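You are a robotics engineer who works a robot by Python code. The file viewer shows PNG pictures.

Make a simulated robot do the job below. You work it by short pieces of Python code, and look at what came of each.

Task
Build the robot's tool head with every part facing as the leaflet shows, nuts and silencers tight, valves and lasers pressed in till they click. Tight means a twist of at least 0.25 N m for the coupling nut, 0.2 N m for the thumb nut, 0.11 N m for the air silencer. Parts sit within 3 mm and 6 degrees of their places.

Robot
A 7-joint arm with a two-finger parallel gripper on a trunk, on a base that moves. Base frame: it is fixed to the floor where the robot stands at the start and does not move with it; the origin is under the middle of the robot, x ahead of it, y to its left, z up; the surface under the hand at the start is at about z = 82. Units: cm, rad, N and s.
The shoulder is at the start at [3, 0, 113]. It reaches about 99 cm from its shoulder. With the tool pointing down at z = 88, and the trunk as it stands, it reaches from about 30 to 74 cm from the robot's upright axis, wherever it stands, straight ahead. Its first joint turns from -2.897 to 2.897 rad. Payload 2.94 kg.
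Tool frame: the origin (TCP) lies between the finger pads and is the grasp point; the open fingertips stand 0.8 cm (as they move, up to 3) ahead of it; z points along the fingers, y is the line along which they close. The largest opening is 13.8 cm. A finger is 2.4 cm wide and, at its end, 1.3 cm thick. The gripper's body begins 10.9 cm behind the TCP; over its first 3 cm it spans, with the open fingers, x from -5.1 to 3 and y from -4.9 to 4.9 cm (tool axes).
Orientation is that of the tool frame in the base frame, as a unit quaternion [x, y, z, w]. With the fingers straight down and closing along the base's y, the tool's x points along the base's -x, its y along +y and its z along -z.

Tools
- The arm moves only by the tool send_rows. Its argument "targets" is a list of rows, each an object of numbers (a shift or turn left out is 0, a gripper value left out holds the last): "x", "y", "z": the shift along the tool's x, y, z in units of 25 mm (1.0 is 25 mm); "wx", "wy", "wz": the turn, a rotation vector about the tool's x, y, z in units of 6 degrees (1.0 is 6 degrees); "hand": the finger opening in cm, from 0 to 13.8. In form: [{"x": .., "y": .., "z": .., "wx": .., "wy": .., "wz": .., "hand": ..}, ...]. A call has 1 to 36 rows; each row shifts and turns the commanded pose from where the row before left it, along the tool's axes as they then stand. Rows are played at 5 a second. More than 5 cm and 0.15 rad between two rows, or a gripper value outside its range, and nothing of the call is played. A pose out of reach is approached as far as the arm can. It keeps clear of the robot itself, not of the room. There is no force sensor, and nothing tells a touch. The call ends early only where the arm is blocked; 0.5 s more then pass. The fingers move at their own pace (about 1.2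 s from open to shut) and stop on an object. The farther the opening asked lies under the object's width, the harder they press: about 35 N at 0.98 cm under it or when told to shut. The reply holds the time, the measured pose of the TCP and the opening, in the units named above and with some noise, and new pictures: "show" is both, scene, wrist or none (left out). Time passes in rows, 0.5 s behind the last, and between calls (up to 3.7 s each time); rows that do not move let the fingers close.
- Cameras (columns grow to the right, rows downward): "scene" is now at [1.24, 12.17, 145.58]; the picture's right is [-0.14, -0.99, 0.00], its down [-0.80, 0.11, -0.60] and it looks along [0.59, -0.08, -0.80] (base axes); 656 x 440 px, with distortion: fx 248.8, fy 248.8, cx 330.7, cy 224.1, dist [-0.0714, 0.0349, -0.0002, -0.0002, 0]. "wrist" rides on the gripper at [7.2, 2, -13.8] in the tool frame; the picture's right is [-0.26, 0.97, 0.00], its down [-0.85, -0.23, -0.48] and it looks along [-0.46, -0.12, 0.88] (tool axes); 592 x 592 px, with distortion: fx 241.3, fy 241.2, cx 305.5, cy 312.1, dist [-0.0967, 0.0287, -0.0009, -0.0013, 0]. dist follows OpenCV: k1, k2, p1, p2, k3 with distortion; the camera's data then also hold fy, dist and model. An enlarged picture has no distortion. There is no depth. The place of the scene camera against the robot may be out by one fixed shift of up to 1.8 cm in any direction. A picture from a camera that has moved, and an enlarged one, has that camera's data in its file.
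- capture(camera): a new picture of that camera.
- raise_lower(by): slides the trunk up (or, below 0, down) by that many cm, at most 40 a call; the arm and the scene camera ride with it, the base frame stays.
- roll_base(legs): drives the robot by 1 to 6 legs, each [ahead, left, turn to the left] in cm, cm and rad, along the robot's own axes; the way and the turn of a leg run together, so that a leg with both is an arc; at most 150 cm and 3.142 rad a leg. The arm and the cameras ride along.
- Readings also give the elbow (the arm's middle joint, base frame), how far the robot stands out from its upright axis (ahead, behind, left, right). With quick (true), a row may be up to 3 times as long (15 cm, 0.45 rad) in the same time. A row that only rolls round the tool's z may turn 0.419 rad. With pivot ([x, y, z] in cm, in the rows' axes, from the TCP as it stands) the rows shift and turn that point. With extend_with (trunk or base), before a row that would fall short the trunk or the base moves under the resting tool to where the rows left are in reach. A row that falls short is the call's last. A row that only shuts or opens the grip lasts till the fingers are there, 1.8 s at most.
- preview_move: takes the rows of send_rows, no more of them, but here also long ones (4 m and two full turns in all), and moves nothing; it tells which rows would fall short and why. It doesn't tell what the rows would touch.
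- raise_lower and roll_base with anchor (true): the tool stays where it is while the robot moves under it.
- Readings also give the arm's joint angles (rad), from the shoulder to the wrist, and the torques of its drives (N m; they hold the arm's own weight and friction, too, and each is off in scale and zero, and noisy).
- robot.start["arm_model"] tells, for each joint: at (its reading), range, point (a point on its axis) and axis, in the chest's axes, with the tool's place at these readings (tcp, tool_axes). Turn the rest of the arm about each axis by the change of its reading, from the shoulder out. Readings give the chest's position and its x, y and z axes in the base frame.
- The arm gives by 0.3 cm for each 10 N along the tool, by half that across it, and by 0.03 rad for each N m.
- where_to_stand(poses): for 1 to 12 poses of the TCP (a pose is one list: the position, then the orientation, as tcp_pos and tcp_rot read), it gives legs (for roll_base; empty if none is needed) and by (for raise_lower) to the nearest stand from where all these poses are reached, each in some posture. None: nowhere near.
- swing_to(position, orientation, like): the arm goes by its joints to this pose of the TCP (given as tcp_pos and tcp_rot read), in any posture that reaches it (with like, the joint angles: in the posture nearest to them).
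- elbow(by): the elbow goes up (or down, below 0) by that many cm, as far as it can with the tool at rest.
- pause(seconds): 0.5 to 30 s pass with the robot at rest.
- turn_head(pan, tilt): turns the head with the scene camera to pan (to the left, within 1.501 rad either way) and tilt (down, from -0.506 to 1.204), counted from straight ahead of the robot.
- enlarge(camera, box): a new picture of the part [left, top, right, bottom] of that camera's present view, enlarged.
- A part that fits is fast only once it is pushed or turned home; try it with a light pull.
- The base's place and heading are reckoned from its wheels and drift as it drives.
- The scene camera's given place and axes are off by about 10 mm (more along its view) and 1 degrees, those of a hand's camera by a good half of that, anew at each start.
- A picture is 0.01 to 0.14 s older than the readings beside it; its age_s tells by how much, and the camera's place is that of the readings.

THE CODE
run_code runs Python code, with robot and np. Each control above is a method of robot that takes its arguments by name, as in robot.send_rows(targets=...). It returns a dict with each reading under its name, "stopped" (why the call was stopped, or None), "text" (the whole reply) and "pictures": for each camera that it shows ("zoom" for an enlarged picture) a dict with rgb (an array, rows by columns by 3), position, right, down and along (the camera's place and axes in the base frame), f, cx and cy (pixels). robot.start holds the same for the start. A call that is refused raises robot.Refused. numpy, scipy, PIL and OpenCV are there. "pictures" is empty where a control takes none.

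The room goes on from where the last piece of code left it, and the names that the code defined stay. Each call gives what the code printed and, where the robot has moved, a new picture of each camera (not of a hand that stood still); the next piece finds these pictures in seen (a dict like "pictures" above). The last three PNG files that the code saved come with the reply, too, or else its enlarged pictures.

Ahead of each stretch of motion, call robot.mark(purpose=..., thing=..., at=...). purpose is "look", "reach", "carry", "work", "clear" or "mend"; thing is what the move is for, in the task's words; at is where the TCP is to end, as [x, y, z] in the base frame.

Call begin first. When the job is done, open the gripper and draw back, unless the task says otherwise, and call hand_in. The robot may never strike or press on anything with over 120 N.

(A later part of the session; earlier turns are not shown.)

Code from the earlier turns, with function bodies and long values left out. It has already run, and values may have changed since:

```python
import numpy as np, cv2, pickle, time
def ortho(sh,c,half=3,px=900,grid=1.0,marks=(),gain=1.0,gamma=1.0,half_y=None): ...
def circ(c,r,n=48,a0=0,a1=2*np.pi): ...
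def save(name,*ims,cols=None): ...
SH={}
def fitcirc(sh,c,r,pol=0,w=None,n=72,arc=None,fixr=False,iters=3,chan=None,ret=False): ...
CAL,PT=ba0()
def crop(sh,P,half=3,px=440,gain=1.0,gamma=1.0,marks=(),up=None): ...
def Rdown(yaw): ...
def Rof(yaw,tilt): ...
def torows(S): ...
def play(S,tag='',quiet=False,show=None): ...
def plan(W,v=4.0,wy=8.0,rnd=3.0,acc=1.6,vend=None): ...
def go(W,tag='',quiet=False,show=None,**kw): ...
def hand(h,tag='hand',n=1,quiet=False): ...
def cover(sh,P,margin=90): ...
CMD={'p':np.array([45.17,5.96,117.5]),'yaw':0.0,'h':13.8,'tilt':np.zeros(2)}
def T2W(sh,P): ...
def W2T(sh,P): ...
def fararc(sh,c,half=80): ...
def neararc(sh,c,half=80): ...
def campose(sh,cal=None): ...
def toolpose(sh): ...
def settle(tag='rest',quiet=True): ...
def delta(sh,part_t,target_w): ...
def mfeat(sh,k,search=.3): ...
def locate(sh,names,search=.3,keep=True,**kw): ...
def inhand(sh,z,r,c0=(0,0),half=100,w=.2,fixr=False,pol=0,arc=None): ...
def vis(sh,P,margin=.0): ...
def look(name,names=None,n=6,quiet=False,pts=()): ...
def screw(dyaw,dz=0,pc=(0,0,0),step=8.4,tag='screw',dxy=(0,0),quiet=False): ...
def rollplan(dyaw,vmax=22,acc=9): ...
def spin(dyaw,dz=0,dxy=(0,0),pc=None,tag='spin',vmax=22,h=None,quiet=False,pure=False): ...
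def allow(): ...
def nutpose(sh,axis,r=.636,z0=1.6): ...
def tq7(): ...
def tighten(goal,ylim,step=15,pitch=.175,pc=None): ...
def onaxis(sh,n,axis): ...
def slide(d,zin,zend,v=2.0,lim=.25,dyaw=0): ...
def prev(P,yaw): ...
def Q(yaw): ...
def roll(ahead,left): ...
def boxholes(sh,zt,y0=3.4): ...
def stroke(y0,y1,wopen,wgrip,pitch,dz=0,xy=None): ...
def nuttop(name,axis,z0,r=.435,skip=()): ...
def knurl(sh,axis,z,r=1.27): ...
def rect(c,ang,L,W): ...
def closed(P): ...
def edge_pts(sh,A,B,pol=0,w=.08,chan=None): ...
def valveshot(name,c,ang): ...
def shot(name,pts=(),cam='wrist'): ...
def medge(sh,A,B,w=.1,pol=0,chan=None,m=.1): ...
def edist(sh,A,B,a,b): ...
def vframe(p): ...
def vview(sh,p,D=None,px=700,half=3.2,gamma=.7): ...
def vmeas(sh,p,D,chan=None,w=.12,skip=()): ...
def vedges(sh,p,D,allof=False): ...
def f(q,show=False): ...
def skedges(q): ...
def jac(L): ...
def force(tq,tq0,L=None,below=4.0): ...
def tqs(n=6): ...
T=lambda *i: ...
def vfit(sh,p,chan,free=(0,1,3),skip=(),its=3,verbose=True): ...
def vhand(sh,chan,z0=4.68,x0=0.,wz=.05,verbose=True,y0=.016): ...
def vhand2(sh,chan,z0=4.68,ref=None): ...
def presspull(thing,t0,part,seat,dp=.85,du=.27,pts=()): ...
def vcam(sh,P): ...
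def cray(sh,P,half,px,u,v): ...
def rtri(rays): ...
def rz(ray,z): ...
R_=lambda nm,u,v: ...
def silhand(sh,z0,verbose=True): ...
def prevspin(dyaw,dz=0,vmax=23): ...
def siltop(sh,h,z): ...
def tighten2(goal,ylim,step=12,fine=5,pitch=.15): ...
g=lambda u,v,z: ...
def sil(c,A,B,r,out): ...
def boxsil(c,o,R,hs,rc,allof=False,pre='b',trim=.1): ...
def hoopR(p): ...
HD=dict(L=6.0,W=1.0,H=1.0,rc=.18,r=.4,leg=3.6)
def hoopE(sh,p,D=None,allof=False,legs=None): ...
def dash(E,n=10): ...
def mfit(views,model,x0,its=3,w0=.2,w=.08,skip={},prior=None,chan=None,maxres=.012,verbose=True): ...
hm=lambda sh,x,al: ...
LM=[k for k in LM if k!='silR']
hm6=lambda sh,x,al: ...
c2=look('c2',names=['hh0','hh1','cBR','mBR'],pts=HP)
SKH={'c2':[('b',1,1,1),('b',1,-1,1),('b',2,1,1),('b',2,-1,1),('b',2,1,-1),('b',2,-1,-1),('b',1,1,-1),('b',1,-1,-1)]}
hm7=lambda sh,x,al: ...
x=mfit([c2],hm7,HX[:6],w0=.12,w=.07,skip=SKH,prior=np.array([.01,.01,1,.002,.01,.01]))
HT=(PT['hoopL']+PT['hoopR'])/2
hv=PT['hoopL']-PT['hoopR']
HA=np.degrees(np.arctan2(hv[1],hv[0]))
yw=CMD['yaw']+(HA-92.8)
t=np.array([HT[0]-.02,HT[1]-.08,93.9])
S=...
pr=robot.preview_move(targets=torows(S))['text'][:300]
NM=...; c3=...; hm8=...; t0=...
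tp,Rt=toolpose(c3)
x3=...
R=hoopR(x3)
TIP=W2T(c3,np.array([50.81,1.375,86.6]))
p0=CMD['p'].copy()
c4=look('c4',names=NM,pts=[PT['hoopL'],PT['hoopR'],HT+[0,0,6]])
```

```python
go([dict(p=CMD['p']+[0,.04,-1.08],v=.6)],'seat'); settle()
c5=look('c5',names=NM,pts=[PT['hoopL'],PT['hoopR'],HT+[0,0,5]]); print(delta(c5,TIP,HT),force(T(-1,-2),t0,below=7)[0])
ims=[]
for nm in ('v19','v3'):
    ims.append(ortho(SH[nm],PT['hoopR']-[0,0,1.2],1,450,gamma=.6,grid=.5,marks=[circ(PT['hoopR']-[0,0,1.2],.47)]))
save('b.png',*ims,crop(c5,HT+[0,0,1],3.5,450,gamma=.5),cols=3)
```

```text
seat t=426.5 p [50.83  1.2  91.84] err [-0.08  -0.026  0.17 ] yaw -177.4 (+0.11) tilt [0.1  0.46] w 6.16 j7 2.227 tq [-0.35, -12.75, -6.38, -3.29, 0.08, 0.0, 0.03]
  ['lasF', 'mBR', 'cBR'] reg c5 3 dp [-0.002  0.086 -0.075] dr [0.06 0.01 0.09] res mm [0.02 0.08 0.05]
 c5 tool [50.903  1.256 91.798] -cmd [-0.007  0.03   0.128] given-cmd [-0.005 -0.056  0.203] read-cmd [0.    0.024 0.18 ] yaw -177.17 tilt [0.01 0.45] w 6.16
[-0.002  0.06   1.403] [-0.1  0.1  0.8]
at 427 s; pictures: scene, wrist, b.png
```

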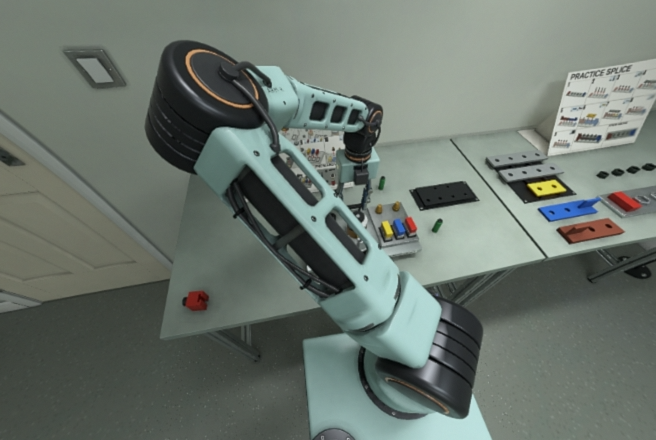

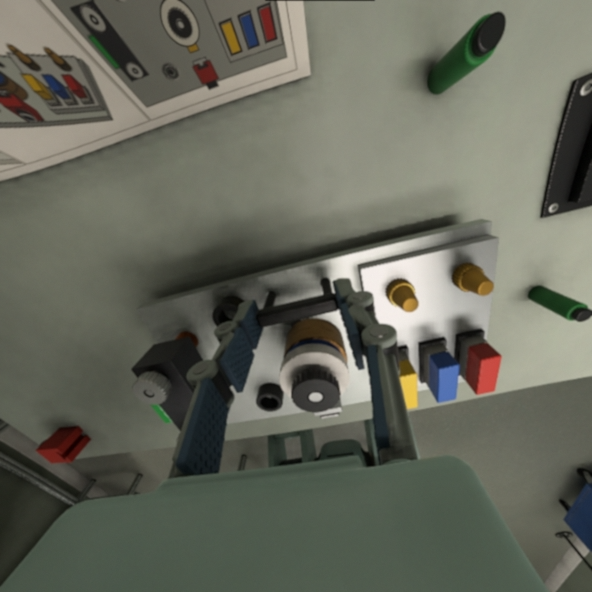

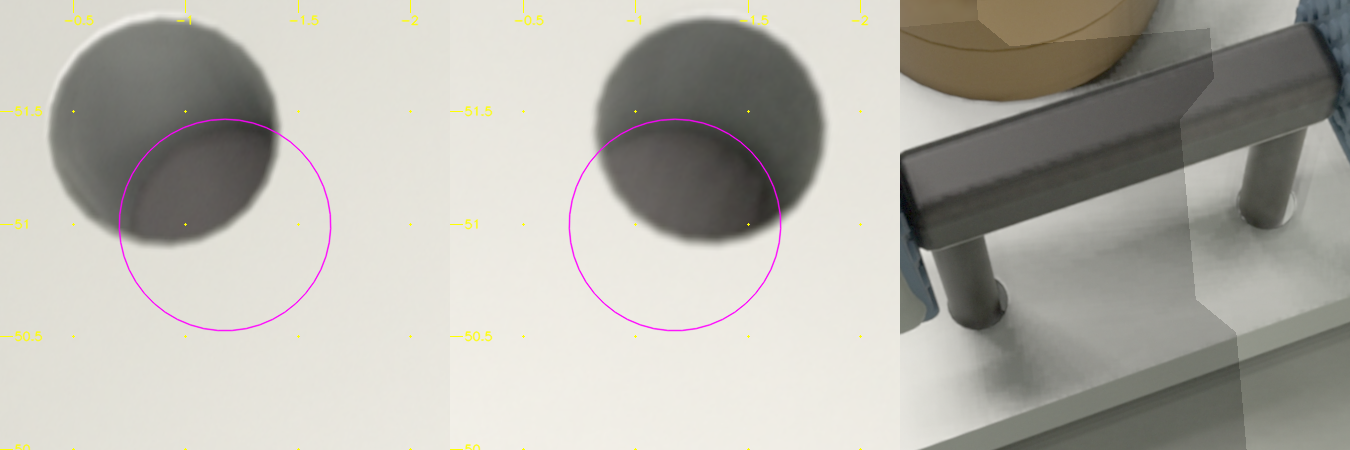

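```python
go([dict(p=CMD['p']+[0,.03,-.35],v=.4)],'seat'); settle()
c6=look('c6',names=NM,pts=[PT['hoopL'],PT['hoopR'],HT+[0,0,5]]); print(delta(c6,TIP,HT),force(T(-1,-2),t0,below=7)[0])
SKH['c6']=SKH['c2']; x6=mfit([c6],hm7,np.array([*T2W(c6,[-.014,.015,1.376]),HA,.05,-.15]),w0=.12,w=.07,skip=SKH,prior=np.array([.01,.01,1,.002,.1,.003])); print(W2T(c6,x6[:3]))
save('b.png',crop(c6,HT+[0,0,2],4,700,gamma=.5,marks=dash(hm7(c6,x6,False))))
```

```text
seat t=427.4 p [50.81  1.21 91.83] err [-0.1   -0.046  0.51 ] yaw -177.4 (+0.11) tilt [0.45 0.35] w 6.16 j7 2.224 tq [-0.05, -10.26, -2.67, -1.82, 0.29, 0.32, 0.05]
  ['lasF', 'mBR'] reg c6 2 dp [-0.181  0.074  0.168] dr [0.11 0.02 0.18] res mm [0.03 0.02]
 c6 tool [50.855  1.284 91.818] -cmd [-0.055  0.027  0.498] given-cmd [ 0.127 -0.047  0.33 ] read-cmd [-0.03   0.004  0.51 ] yaw -177.13 tilt [0.42 0.46] w 6.16
[-0.007  0.03   1.383] [-0.2  1.3 -9.2]
[50.858  1.296 90.445 92.734  0.025  0.165]
  c6 {'b.0.-1.-1': [0.01, -0.0], 'b.0.1.1': [-0.01, -0.0], 'leg.-1.-1': [-0.0, 0.03], 'leg.-1.1': [0.01, -0.06], 'leg.1.-1': [-0.01, 0.03], 'leg.1.1': [-0.0, -0.01]}
[-0.007 -0.001  1.374]
at 428 s; pictures: scene, wrist, b.png
```

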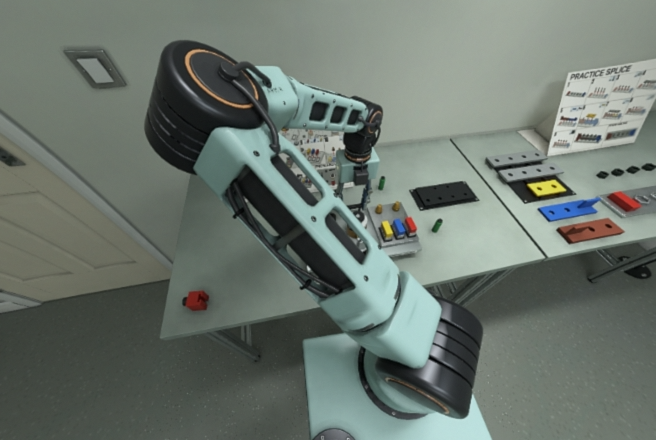

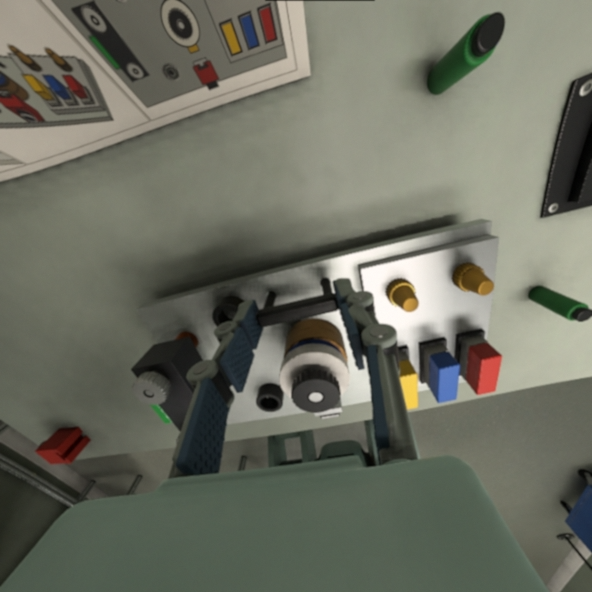

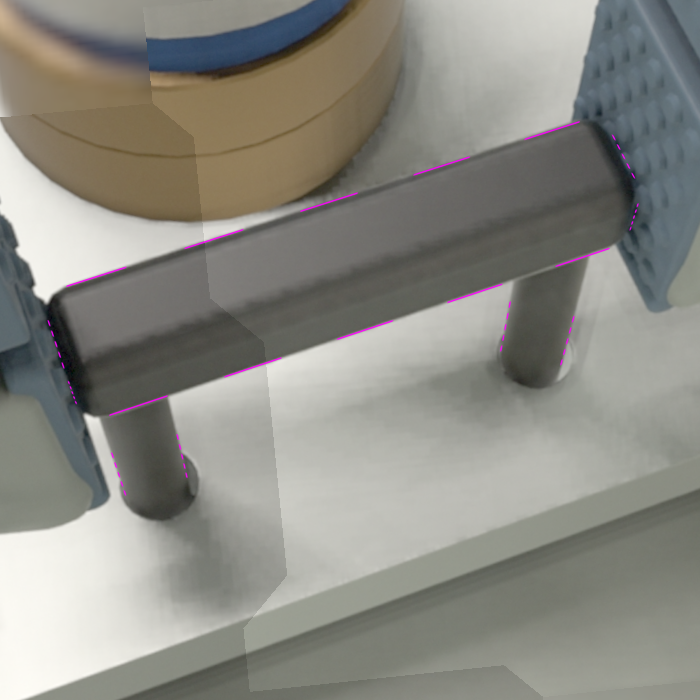

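```python
LZ=[np.array([64.8,-12.7,84.7]),np.array([44.2,-25.3,84.7])]
ims=[]
for nm in ('v19','a3','a12','c3'): ims.append(crop(SH[nm],LZ[0],3.6,440,gamma=.6))
for nm in ('m3','a3','a12','a15'): ims.append(crop(SH[nm],LZ[1],3.6,440,gamma=.6))
save('a.png',*ims,cols=4)
```

```text
at 428 s; pictures: a.png
```

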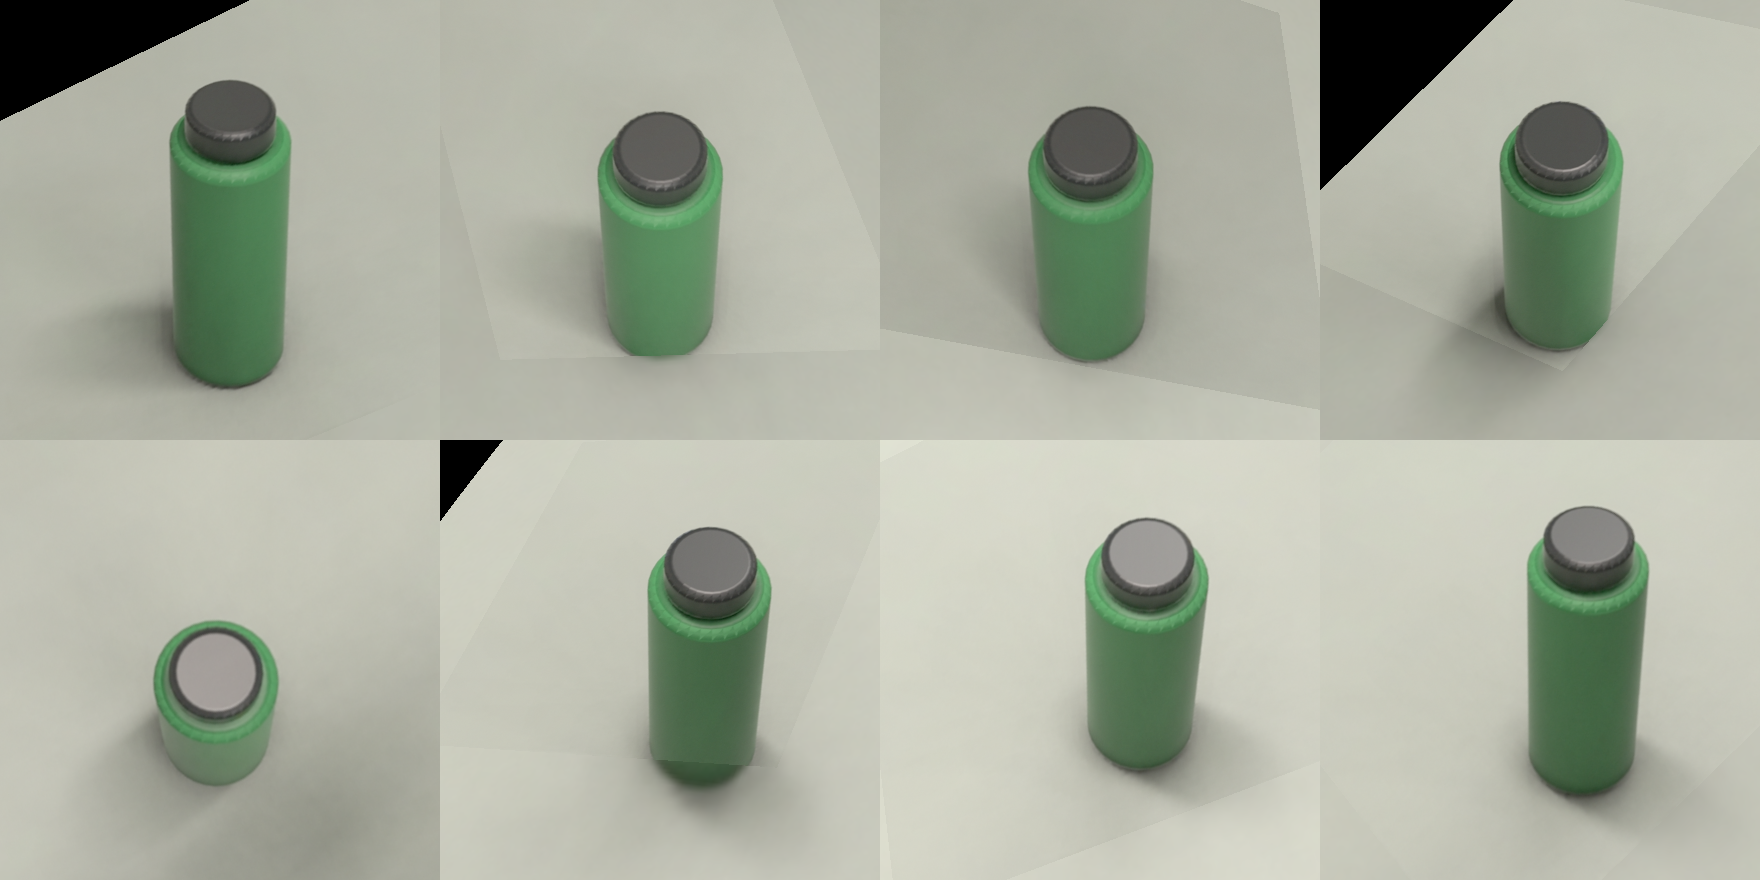

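```python
GCH=[-1,2,-1]
def lasE(sh,x,al=False,z0=82.6,z1=86.3):
    c,_=campose(sh); A=np.array([x[0],x[1],z0]); B=np.array([x[0],x[1],z1]); n=np.cross(A-c,[0,0,1])
    return {('side',sd):sil(c,A,B,x[2],n*sd) for sd in (-1,1)}
LAS=[]
for P,obs in ((LZ[0],[('v19',231,107),('a3',661,147),('a12',1091,141),('c3',1562,138)]),(LZ[1],[('m3',216,672),('a3',711,561),('a12',1148,553),('a15',1589,535)])):
    X,res=rtri([cray(SH[n],P,3.6,440,u%440,v%440) for n,u,v in obs]); print(X,res)
    x=mfit([SH[n] for n,_,_ in obs if n!='m3'],lasE,[X[0],X[1],.92],w0=.25,chan=GCH); LAS.append(x)
    for n,_,_ in obs:
        sh=SH[n]; c=np.array([x[0],x[1],X[2]-.1]); r=fitcirc(sh,c,.64,0,w=.12,arc=fararc(sh,c,45),fixr=True); 
        c2_=np.array([x[0],x[1],82.0]); r2=fitcirc(sh,c2_,.92,0,w=.15,arc=neararc(sh,c2_,60),fixr=True,chan=GCH)
        print(n,np.round(r[0]-c,3),round(r[2],4),np.round(r2[0]-c2_,3),round(r2[2],4))
```

```text
[ 64.476 -12.762  87.427] [0.01  0.018 0.017 0.033]
[ 64.466 -12.764   0.943]
  v19 {'side.-1': [-0.01, 0.0], 'side.1': [-0.01, -0.01]}
  a3 {'side.-1': [0.0, 0.01], 'side.1': [0.01, 0.01]}
  a12 {'side.-1': [-0.01, -0.0], 'side.1': [-0.0, -0.0]}
  c3 {'side.-1': [-0.0, 0.0], 'side.1': [0.0, 0.0]}
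v19 [ 0.112 -0.033  0.   ] 0.0012 [-0.037  0.021  0.   ] 0.0057
a3 [0.071 0.007 0.   ] 0.0036 [-0.033 -0.01   0.   ] 0.0058
a12 [0.068 0.051 0.   ] 0.0034 [-0.02  -0.002  0.   ] 0.0026
c3 [ 0.018 -0.039  0.   ] 0.0027 [-0.021  0.064  0.   ] 0.0066
[ 43.631 -24.793  87.433] [0.009 0.01  0.004 0.007]
[ 43.651 -24.782   0.938]
  a3 {'side.-1': [-0.01, -0.0], 'side.1': [0.0, 0.0]}
  a12 {'side.-1': [-0.0, -0.0], 'side.1': [-0.0, -0.0]}
  a15 {'side.-1': [0.01, 0.01], 'side.1': [-0.0, -0.0]}
m3 [-0.057  0.027  0.   ] 0.0043 [-0.032  0.013  0.   ] 0.0046
a3 [-0.074 -0.078  0.   ] 0.0042 [-0.09 -0.15  0.  ] 0.0308
a12 [-0.086 -0.042  0.   ] 0.0038 [0.006 0.014 0.   ] 0.004
a15 [-0.085 -0.047  0.   ] 0.0015 [0.012 0.013 0.   ] 0.0041
at 428 s; pictures: none, as the robot has not moved
```

```python
LP=[np.array([64.47,-12.765,81.87]),np.array([43.645,-24.785,81.87])]
robot.mark(purpose='clear',thing='hoop',at=[50.87,1.3,95])
go([dict(z=CMD['p'][2]+.36,v=.8)],'relax'); hand(7.2,'open')
LM=[k for k in LM if k not in('hoopL','hoopR')]
robot.mark(purpose='reach',thing='laser',at=[64.47,-12.77,87.5])
p0=CMD['p'].copy(); c=LP[0]
S=plan([dict(z=94.3,v=1.6,r=.5),dict(p=[p0[0]+1.5,p0[1]-1,95.6],yaw=-174),dict(p=[c[0]-1,c[1]+1,94.5],yaw=-136,h=3.2),dict(p=[c[0],c[1]-.08,93],yaw=-132,v=2,r=1),dict(z=91.2,v=1.4)])
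for s_ in S: print(np.round(s_[0],2),round(s_[1],1),s_[2])
pr=robot.preview_move(targets=torows(S))['text'][:300]; print(pr)
if pr.startswith('every'):
    play(S,'over laser'); settle()
    d1=look('d1',names=['mBR','cBR','hh0','hh1'],pts=[c+[0,0,5],c+[0,0,1]])
    x=mfit([d1],lasE,[c[0],c[1],.942],w0=.25,chan=GCH,prior=np.array([.05,.05,1]))
    save('b.png',crop(d1,c+[0,0,3],3.5,800,gamma=.6,marks=[circ(c+[0,0,5.58],.6),circ(c+[0,0,4.9],.94),circ(c+[0,0,.1],.94)]))
```

```text
relax t=428.5 p [50.74  1.23 91.85] err [-0.17  -0.026  0.17 ] yaw -177.4 (+0.11) tilt [0.11 0.35] w 6.16 j7 2.231 tq [0.28, -12.06, -5.92, -3.76, 0.15, 0.35, 0.09]
open t=429.1 p [50.74  1.24 91.85] err [-0.17  -0.016  0.17 ] yaw -177.4 (+0.11) tilt [0.11 0.35] w 7.23 j7 2.231 tq [0.44, -12.8, -6.41, -3.36, 0.09, 0.07, 0.01]
[50.91  1.26 92.84] -177.4 None
[51.02  1.18 94.31] -177.1 None
[52.51  0.1  95.47] -173.5 None
[54.65 -2.18 95.38] -166.3 6.390307918262685
[56.88 -4.6  95.16] -158.6 5.582629437702399
[59.12 -7.03 94.93] -151.0 4.774950957142114
[61.35 -9.46 94.71] -143.3 3.9673824255504795
[ 63.12 -11.39  94.5 ] -137.2 None
[ 64.13 -12.47  93.5 ] -133.4 3.1999999999999997
[ 64.47 -12.84  92.23] -132.0 None
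[ 64.47 -12.84  91.2 ] -132.0 None
every row is in reach
over laser t=432.0 p [ 64.32 -12.77  91.3 ] err [-0.15   0.075  0.1  ] yaw -132.0 (+0.41) tilt [0.01 0.26] w 3.19 j7 1.508 tq [0.31, -19.13, -5.85, -4.75, 0.0, 0.16, 0.03]
 d1 tool [ 64.51  -12.749  91.318] -cmd [0.04  0.096 0.118] given-cmd [0.149 0.067 0.117] read-cmd [-0.07   0.125  0.12 ] yaw -131.56 tilt [-0.05  0.2 ] w 3.19
[ 64.467 -12.772   0.942]
  d1 {'side.-1': [0.0, -0.0], 'side.1': [0.01, -0.01]}
at 432 s; pictures: scene, wrist, b.png
```

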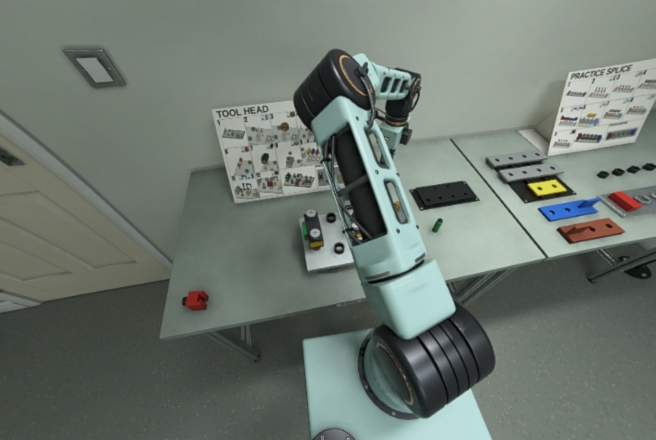

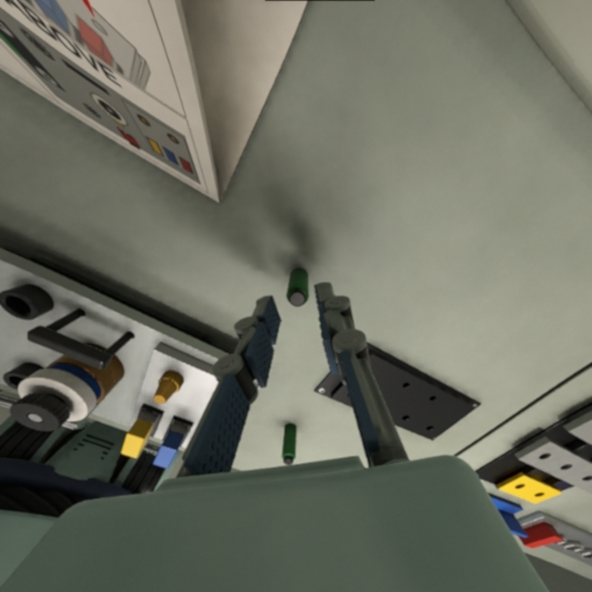

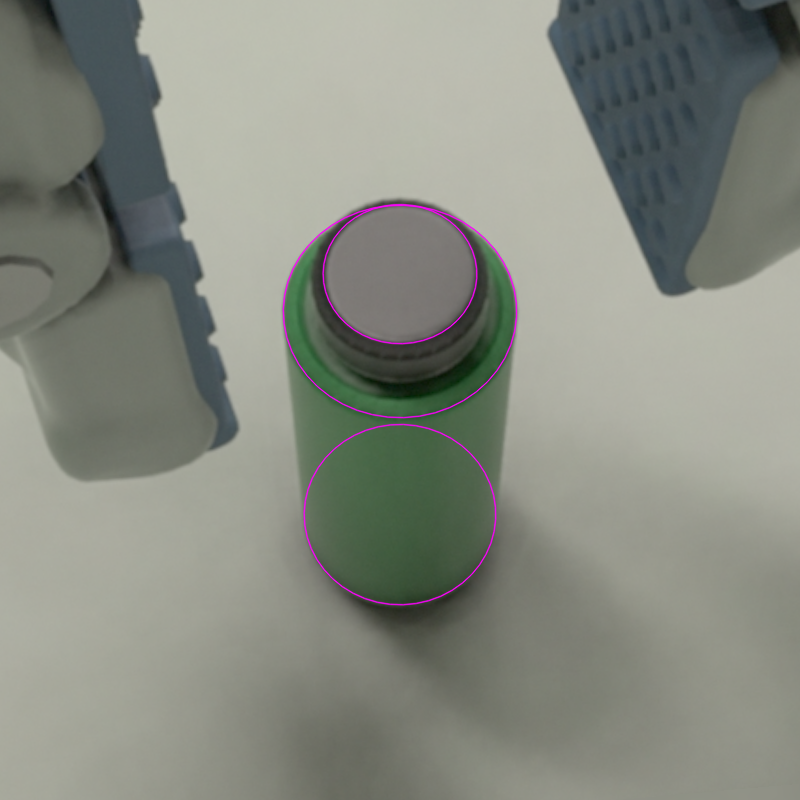

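```python
k=np.array([x[0],x[1],87.5-1.7]); d=k-T2W(d1,[0,.016,1.7]); print(d)
go([dict(p=CMD['p']+d*[1,1,.4],v=1.5,r=.5),dict(z=CMD['p'][2]+d[2],v=1.1)],'at laser')
hand(.85,'grip')
d2=look('d2',names=['mBR','cBR','hh0','hh1'],pts=[c+[0,0,5],c+[0,0,1]])
def lashand(sh,zb,verbose=True):
    """tool-frame centres of the cap's flat top and of the foot; zb = tool z of the foot"""
    c=T2W(sh,[0,.016,zb-5.58]); c1,r1,e1=fitcirc(sh,c,.585,0,w=.09)
    c=T2W(sh,[0,.016,zb-5.46]); c3,r3,e3=fitcirc(sh,c,.70,0,w=.1,arc=fararc(sh,c,35),fixr=True)
    c=T2W(sh,[0,.016,zb-.12]); c2,r2,e2=fitcirc(sh,c,.93,0,w=.14,arc=neararc(sh,c,55),fixr=True,chan=GCH)
    a,b=W2T(sh,c1),W2T(sh,c2)
    if verbose: print(' top',np.round(a,3),round(r1,3),round(e1,4),'cap',np.round(W2T(sh,c3),3),round(e3,4),'foot',np.round(b,3),round(e2,4))
    return a,b
zb=toolpose(d2)[0][2]-81.87; print(zb); a,b=lashand(d2,zb); lashand(d1,toolpose(d1)[0][2]-81.87)
save('b.png',crop(d2,c+[0,0,3],3.5,800,gamma=.6,marks=[circ(T2W(d2,a),.585),circ(T2W(d2,b),.93)]))
```

```text
[-0.054 -0.018 -3.818]
at laser t=433.8 p [ 64.38 -12.74  87.58] err [-0.036  0.123  0.198] yaw -132.0 (+0.41) tilt [0.01 0.26] w 3.19 j7 1.482 tq [0.09, -18.36, -6.11, -4.31, 0.02, 0.18, 0.07]
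grip t=434.6 p [ 64.38 -12.74  87.57] err [-0.036  0.123  0.188] yaw -132.0 (+0.41) tilt [0.01 0.26] w 1.93 j7 1.482 tq [0.2, -18.86, -6.13, -3.93, 0.13, 0.08, 0.06]
 d2 tool [ 64.491 -12.726  87.503] -cmd [0.075 0.136 0.121] given-cmd [0.116 0.1   0.054] read-cmd [0.034 0.173 0.188] yaw -131.65 tilt [-0.05  0.22] w 1.93
5.632622813067414
 top [-0.079 -0.044  0.053] 0.582 0.0047 cap [-0.096 -0.045  0.173] 0.001 foot [-0.071  0.07   5.512] 0.0071
 top [-0.083 -0.013  3.868] 0.615 0.0102 cap [-0.054 -0.009  3.988] 0.0008 foot [-0.039  0.01   9.328] 0.0086
at 435 s; pictures: scene, wrist, b.png
```

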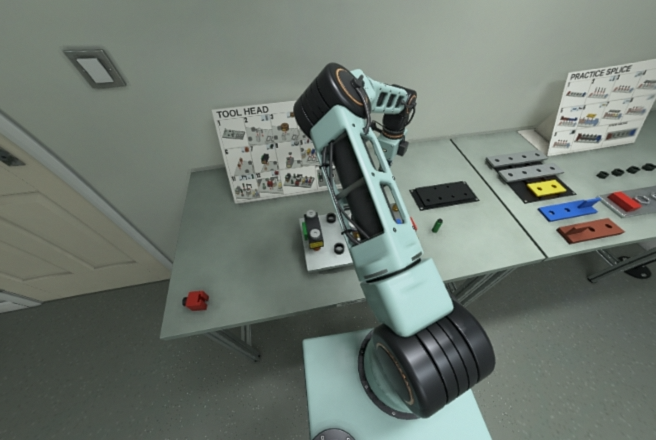

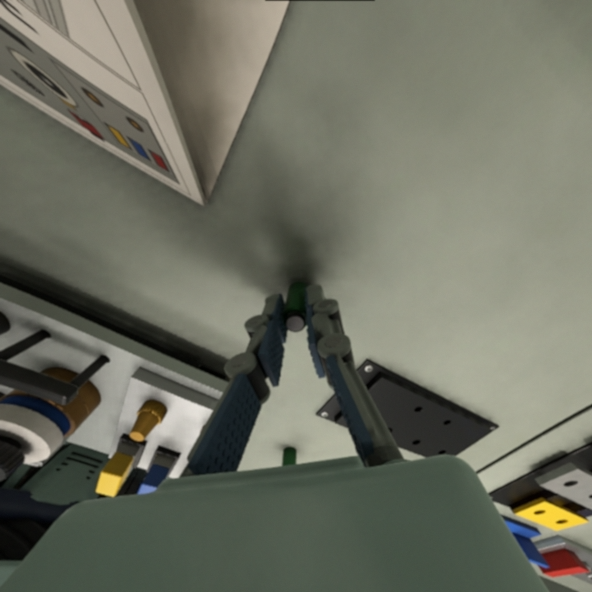

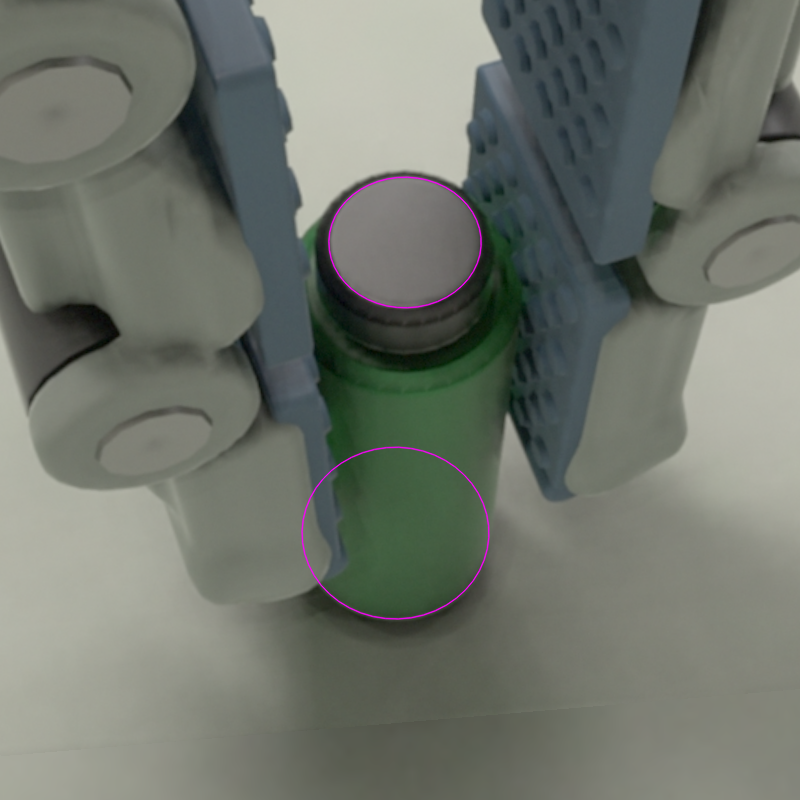

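```python
LT=np.array([-.07,.05,5.63]); h=PT['lasB']
robot.mark(purpose='carry',thing='laser',at=[50.05,7.68,91.5])
yw=-87.3; t=np.array([h[0],h[1],87.65+.45+LT[2]])-Rdown(yw)@[LT[0],LT[1],0]-[0.02,.1,.1]; p0=CMD['p'].copy()
S=plan([dict(z=89.5,v=1.8,r=.6),dict(p=[p0[0]-1.5,p0[1]+1.5,95],yaw=-127),dict(p=[54.5,3.5,97.3],yaw=-98),dict(p=[t[0]+.2,t[1]-.15,96.8],yaw=yw,r=1.2),dict(p=[t[0],t[1],95.4],v=1.6,r=.6),dict(z=t[2],v=1.2)])
for s_ in S: print(np.round(s_[0],2),round(s_[1],1))
pr=robot.preview_move(targets=torows(S))['text'][:300]; print(pr)
if pr.startswith('every'):
    play(S,'over socket'); settle(); t0=T(-1,-2)
    NM=['lasF','cBL','cFL','mBR','cBR']
    d3=look('d3',names=NM,pts=[h,h+[0,0,3],h+[0,0,6]])
    a,b=lashand(d3,LT[2]); print(delta(d3,LT,h))
    save('a.png',*d3['ims'],cols=6); save('b.png',crop(d3,h+[0,0,2.5],3.6,1100,gamma=.55,marks=[circ(T2W(d3,a),.585),circ(T2W(d3,b),.93),circ(h,1.483)]))
```

```text
[ 64.42 -12.86  88.53] -132.0
[ 64.2  -12.65  90.28] -131.3
[ 63.44 -11.86  92.99] -128.7
[62.09 -9.87 95.1 ] -124.1
[60.3  -6.75 95.71] -118.0
[58.48 -3.53 96.21] -111.7
[56.66 -0.32 96.71] -105.4
[54.74  2.82 97.11] -99.1
[52.35  5.49 97.05] -92.7
[50.5   7.2  96.81] -88.1
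[50.02  7.61 95.7 ] -87.3
[49.97  7.65 94.55] -87.3
[49.97  7.65 93.63] -87.3
every row is in reach
over socket t=437.6 p [49.83  7.88 93.75] err [-0.144  0.229  0.12 ] yaw -87.3 (+0.30) tilt [0.07 0.25] w 1.93 j7 1.038 tq [0.16, -12.1, -4.12, -4.59, 0.15, 0.03, 0.03]
  ['lasF', 'cFL'] reg d3 2 dp [-0.051 -0.015  0.049] dr [0.01 0.02 0.04] res mm [0.02 0.02]
 d3 tool [49.913  7.789 93.81 ] -cmd [-0.061  0.138  0.18 ] given-cmd [-0.011  0.153  0.131] read-cmd [-0.084  0.279  0.15 ] yaw -87.08 tilt [0.08 0.34] w 1.93
 top [-0.103 -0.054  0.049] 0.61 0.0053 cap [-0.088 -0.043  0.169] 0.0024 foot [-0.079  0.06   5.51 ] 0.0035
[ 0.074 -0.072 -0.61 ]
at 438 s; pictures: scene, wrist, a.png, b.png
```

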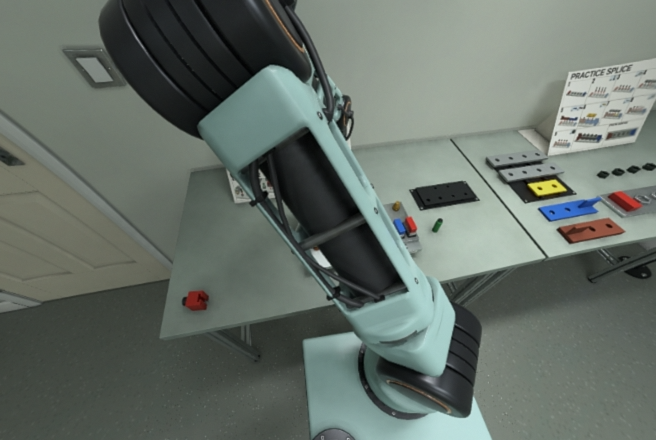

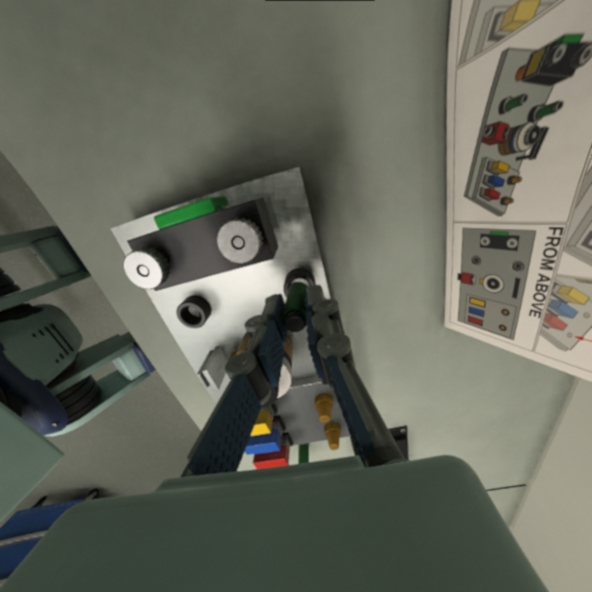

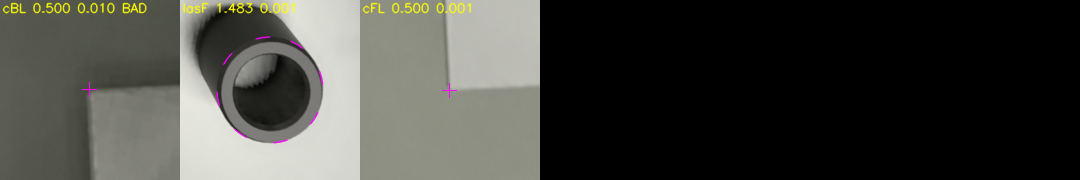

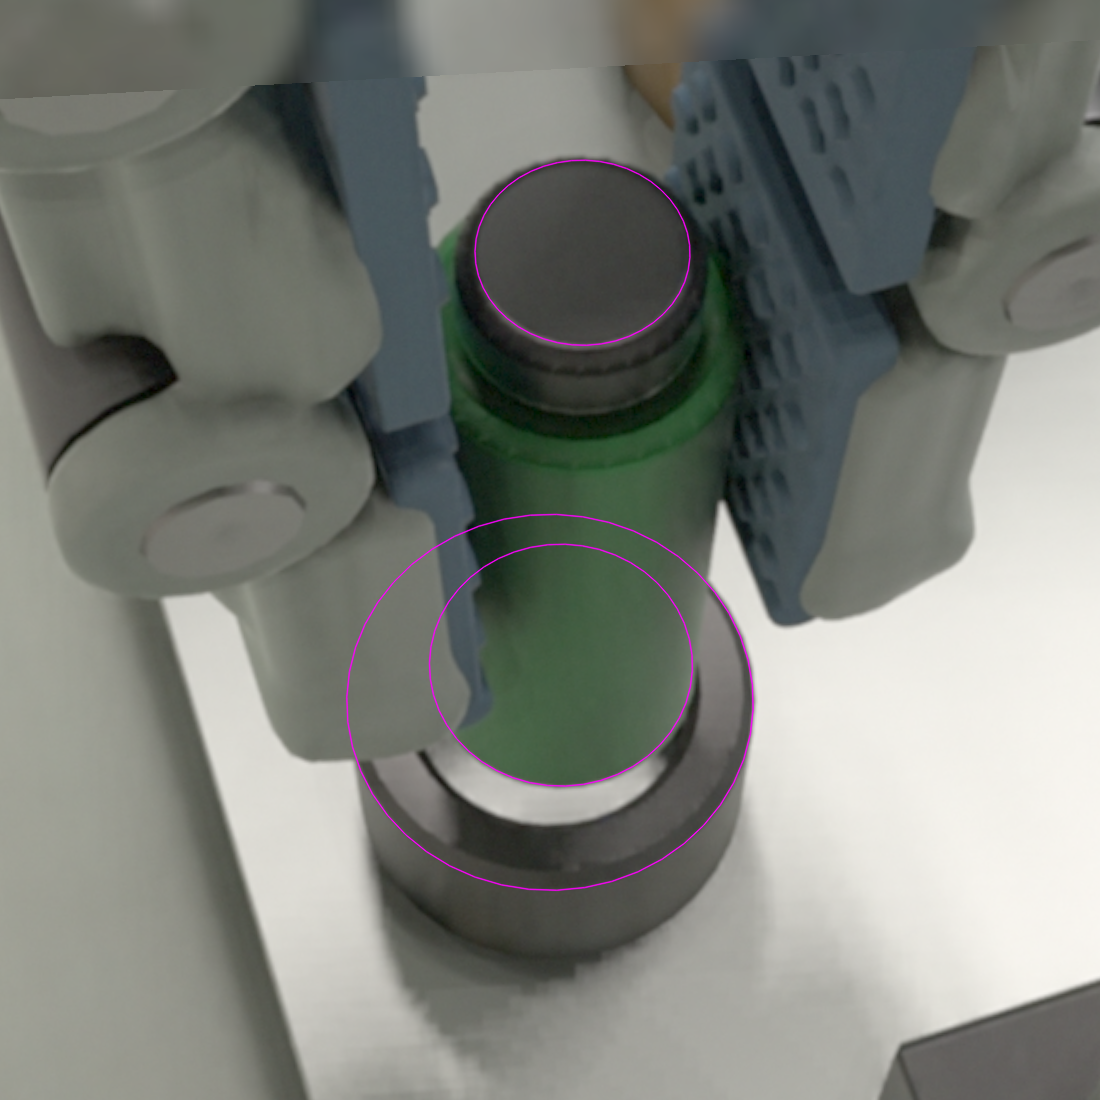

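```python
print(Rof(-87.3,np.array([-1.15,-.4]))[:,2])
LT=np.array([-.079,.061,5.63]); LTOP=np.array([-.09,-.045,.1])
def axtilt(sh,top,foot): v=T2W(sh,foot)-T2W(sh,top); return np.degrees(v[:2]/-v[2])
tl=-axtilt(d3,LTOP,LT); print(tl)
d=delta(d3,LT,h); sh_=(Rof(CMD['yaw'],tl)-Rof(CMD['yaw'],CMD['tilt']))@LT; print(d,sh_)
go([dict(p=CMD['p']+[d[0]-sh_[0],d[1]-sh_[1],d[2]+.25],tilt=tl,v=.4)],'centre'); settle(); t0=T(-1,-2)
d4=look('d4',names=NM,pts=[h,h+[0,0,3],h+[0,0,6]]); print(delta(d4,LT,h),axtilt(d4,LTOP,LT))
r=fitcirc(d4,h,1.483,0,w=.1,arc=(-20+np.degrees(np.arctan2(*(h-campose(d4)[0])[1::-1]))-90,20+np.degrees(np.arctan2(*(h-campose(d4)[0])[1::-1]))-90),fixr=True); print(r)
save('b.png',crop(d4,h+[0,0,1],2.6,900,gamma=.55,marks=[circ(T2W(d4,LT-[0,0,.12]),.93),circ(h,1.483),circ(h-[0,0,1.72],1.5)]))
```

```text
[ 0.007 -0.02  -1.   ]
[-1.166 -0.51 ]
[ 0.062 -0.063 -0.61 ] [ 0.05  -0.115  0.004]
centre t=439.0 p [49.9   7.79 93.45] err [-0.086  0.088  0.18 ] yaw -87.3 (+0.14) tilt [ 0.43 -0.88] w 1.93 j7 1.049 tq [-0.23, -11.43, -4.18, -5.0, -0.01, 0.16, 0.08]
  ['cBL', 'lasF', 'cFL'] reg d4 3 dp [-0.066 -0.03  -0.052] dr [0.04 0.04 0.09] res mm [0.07 0.2  0.05]
 d4 tool [49.877  7.827 93.378] -cmd [-0.109  0.125  0.108] given-cmd [-0.043  0.156  0.16 ] read-cmd [-0.016  0.138  0.2  ] yaw -87.07 tilt [ 0.41 -0.79] w 1.93
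[ 0.065  0.009 -0.18 ] [ 1.501 -0.615]
(array([50.021,  7.692, 87.57 ]), 1.483, np.float64(0.0021450916325637323))
at 439 s; pictures: scene, wrist, b.png
```

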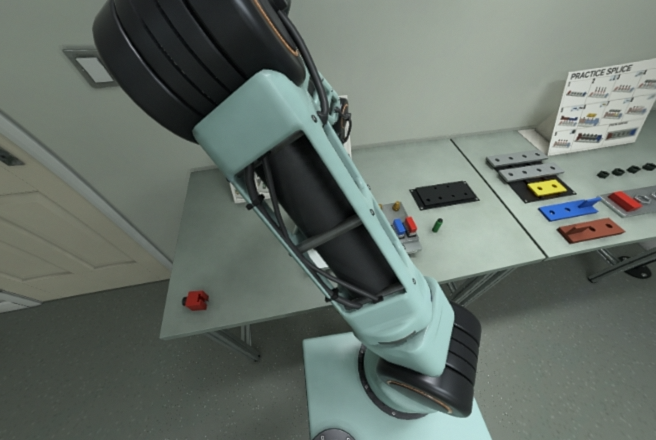

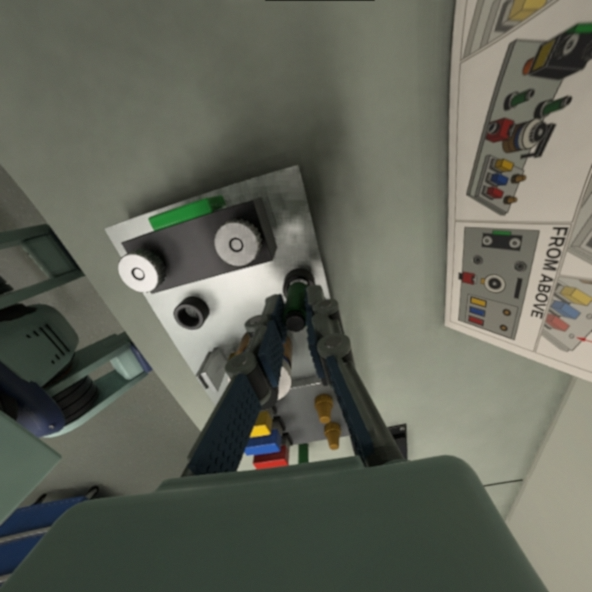

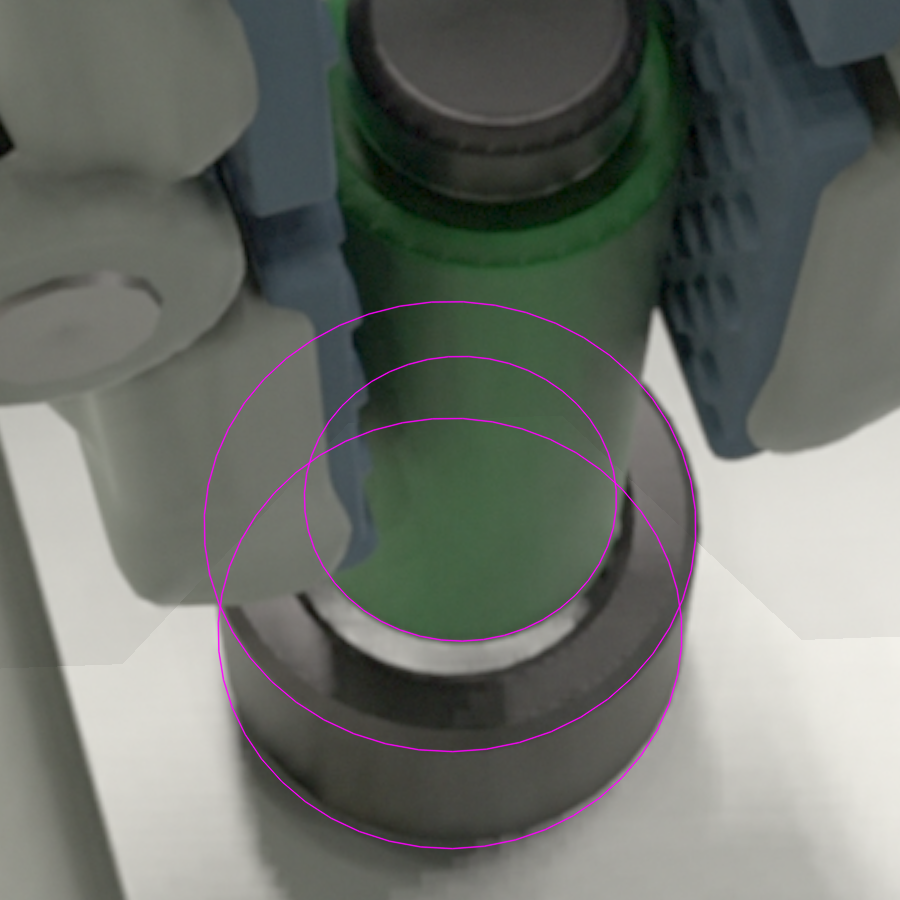

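```python
def upright(sh,top,foot):
    e=axtilt(sh,top,foot); return CMD['tilt']+np.array([-e[1],e[0]])
tl=upright(d4,LTOP,LT); d=delta(d4,LT,h)-[.015,0,0]; sh_=(Rof(CMD['yaw'],tl)-Rof(CMD['yaw'],CMD['tilt']))@LT; print(tl,d,sh_)
go([dict(p=CMD['p']+[d[0]-sh_[0],d[1]-sh_[1],.03],tilt=tl,v=.25)],'upright'); settle(); t0=T(-1,-2)
d5=look('d5',names=['lasF','cFL'],pts=[h,h+[0,0,3],h+[0,0,6]]); print(delta(d5,LT,h),axtilt(d5,LTOP,LT)); lashand(d5,5.63)
def sidearc(sh,h): a=np.degrees(np.arctan2(*(h-campose(sh)[0])[1::-1])); return (a-110,a-70)
print(fitcirc(d5,h,1.483,0,w=.1,arc=sidearc(d5,h),fixr=True)); print(fitcirc(d5,h-[0,0,1.72],1.5,0,w=.1,arc=neararc(d5,h,60),fixr=True))
save('b.png',crop(d5,h+[0,0,1],2.6,800,gamma=.55,marks=[circ(T2W(d5,LT-[0,0,.12]),.93),circ(h,1.483),circ(h-[0,0,1.72],1.5)]))
```

```text
[-0.551  0.99 ] [ 0.05   0.009 -0.18 ] [-0.147  0.06  -0.003]
upright t=440.7 p [50.11  7.81 93.38] err [-0.074  0.16   0.08 ] yaw -87.3 (+0.22) tilt [-0.89 -0.1 ] w 1.93 j7 1.044 tq [-0.12, -12.32, -4.25, -4.76, 0.06, 0.04, 0.06]
  ['lasF', 'cFL'] reg d5 2 dp [-0.065  0.107 -0.029] dr [0.02 0.03 0.03] res mm [0.02 0.03]
 d5 tool [50.12   7.781 93.456] -cmd [-0.064  0.131  0.155] given-cmd [0.001 0.024 0.185] read-cmd [-0.004  0.21   0.08 ] yaw -86.97 tilt [-0.86 -0.18] w 1.93
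[-0.053 -0.005 -0.256] [ 0.234 -0.004]
 top [-0.103 -0.047  0.051] 0.613 0.0058 cap [-0.09  -0.042  0.171] 0.0028 foot [-0.08   0.065  5.509] 0.0035
(array([50.052,  7.699, 87.57 ]), 1.483, np.float64(0.0015737797087924203))
(array([50.053,  7.651, 85.85 ]), 1.5, np.float64(0.003582921553024458))
at 441 s; pictures: scene, wrist, b.png
```

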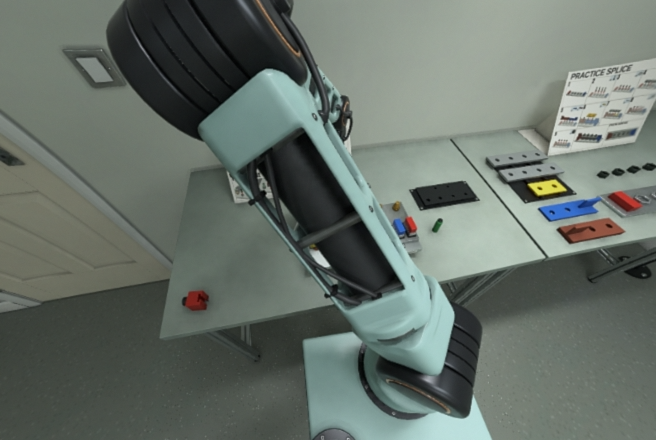

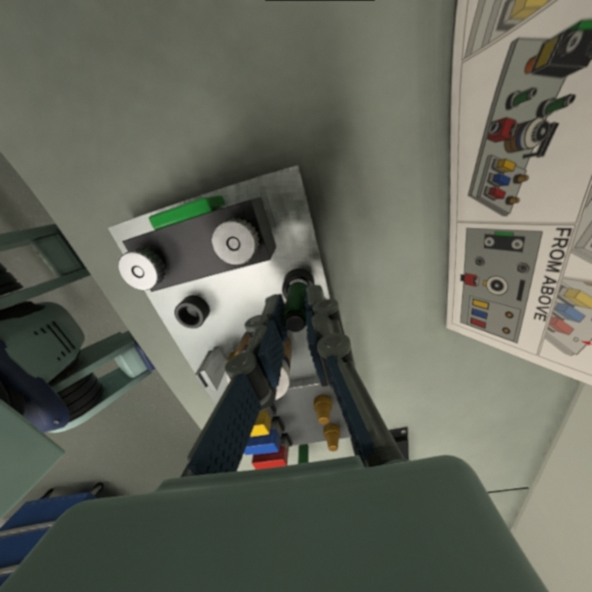

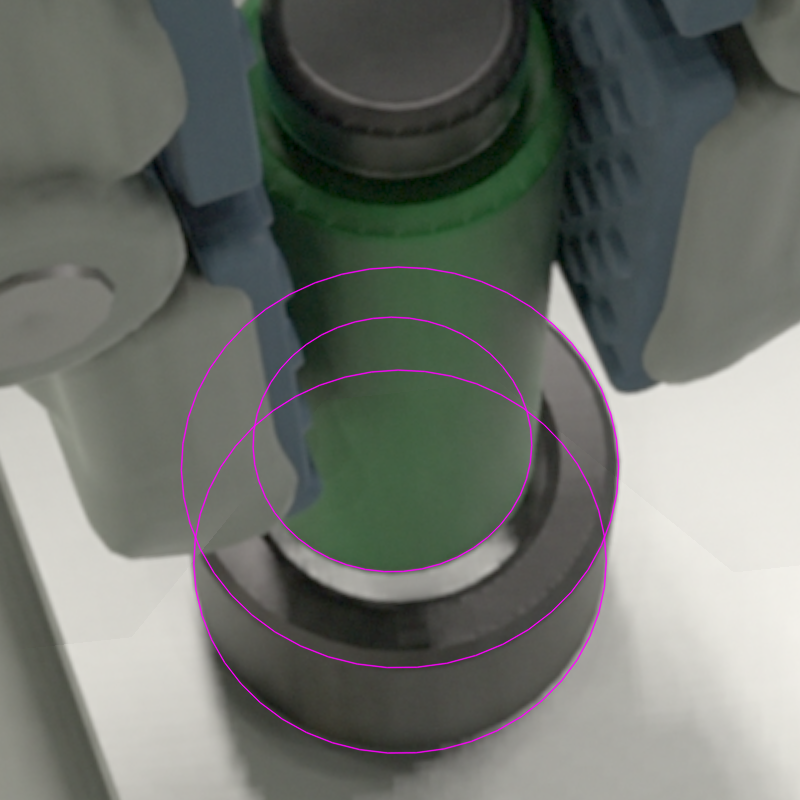

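```python
p0=CMD['p'].copy(); seat=np.array([h[0],h[1],85.85])
go([dict(p=p0+[-.055,0,-.08],v=.4,r=.04),dict(z=p0[2]-.7,v=.55)],'enter'); F=force(T(-1),t0,below=5.6)[0]; print(F)
d6=look('d6',names=['lasF','cFL'],pts=[h+[0,0,2]]); dd=delta(d6,LT,seat); print(dd)
if dd[2]>-1.42:
    go([dict(p=CMD['p']+[dd[0]*.5,dd[1]*.5,dd[2]+.05],v=.6)],'down'); settle(); print(force(T(-1,-2),t0,below=5.6)[0])
    d7=look('d7',names=['lasF','cFL'],pts=[h+[0,0,2]]); print(delta(d7,LT,seat),axtilt(d7,LTOP,LT))
    save('b.png',crop(d7,h+[0,0,1.5],3,700,gamma=.55))
```

```text
enter t=442.0 p [49.97  7.74 92.72] err [-0.159  0.09   0.12 ] yaw -87.3 (+0.38) tilt [-0.73 -0.1 ] w 1.93 j7 1.033 tq [0.48, -11.55, -3.61, -4.63, 0.0, 0.41, 0.07]
[-0.8  0.  -1.1]
  ['lasF', 'cFL'] reg d6 2 dp [-0.072  0.033  0.055] dr [0.04 0.06 0.08] res mm [0.04 0.05]
 d6 tool [49.998  7.762 92.761] -cmd [-0.131  0.111  0.161] given-cmd [-0.059  0.078  0.106] read-cmd [-0.089  0.14   0.12 ] yaw -86.99 tilt [-0.79 -0.19] w 1.93
[ 0.062  0.015 -1.281]
down t=442.9 p [49.99  7.59 91.66] err [-0.17  -0.068  0.291] yaw -87.3 (+0.38) tilt [-0.64 -0.18] w 1.93 j7 1.018 tq [0.32, -12.77, -3.89, -4.42, 0.15, -0.04, 0.0]
[0.  0.1 0. ]
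  ['lasF', 'cFL'] reg d7 2 dp [-0.066  0.054 -0.126] dr [0.04 0.02 0.06] res mm [0.07 0.06]
 d7 tool [50.12   7.73  91.594] -cmd [-0.04   0.072  0.225] given-cmd [0.026 0.019 0.351] read-cmd [-0.09  -0.008  0.291] yaw -87.02 tilt [-0.89 -0.11] w 1.93
[-0.05   0.039 -0.114] [0.204 0.062]
at 443 s; pictures: scene, wrist, b.png
```

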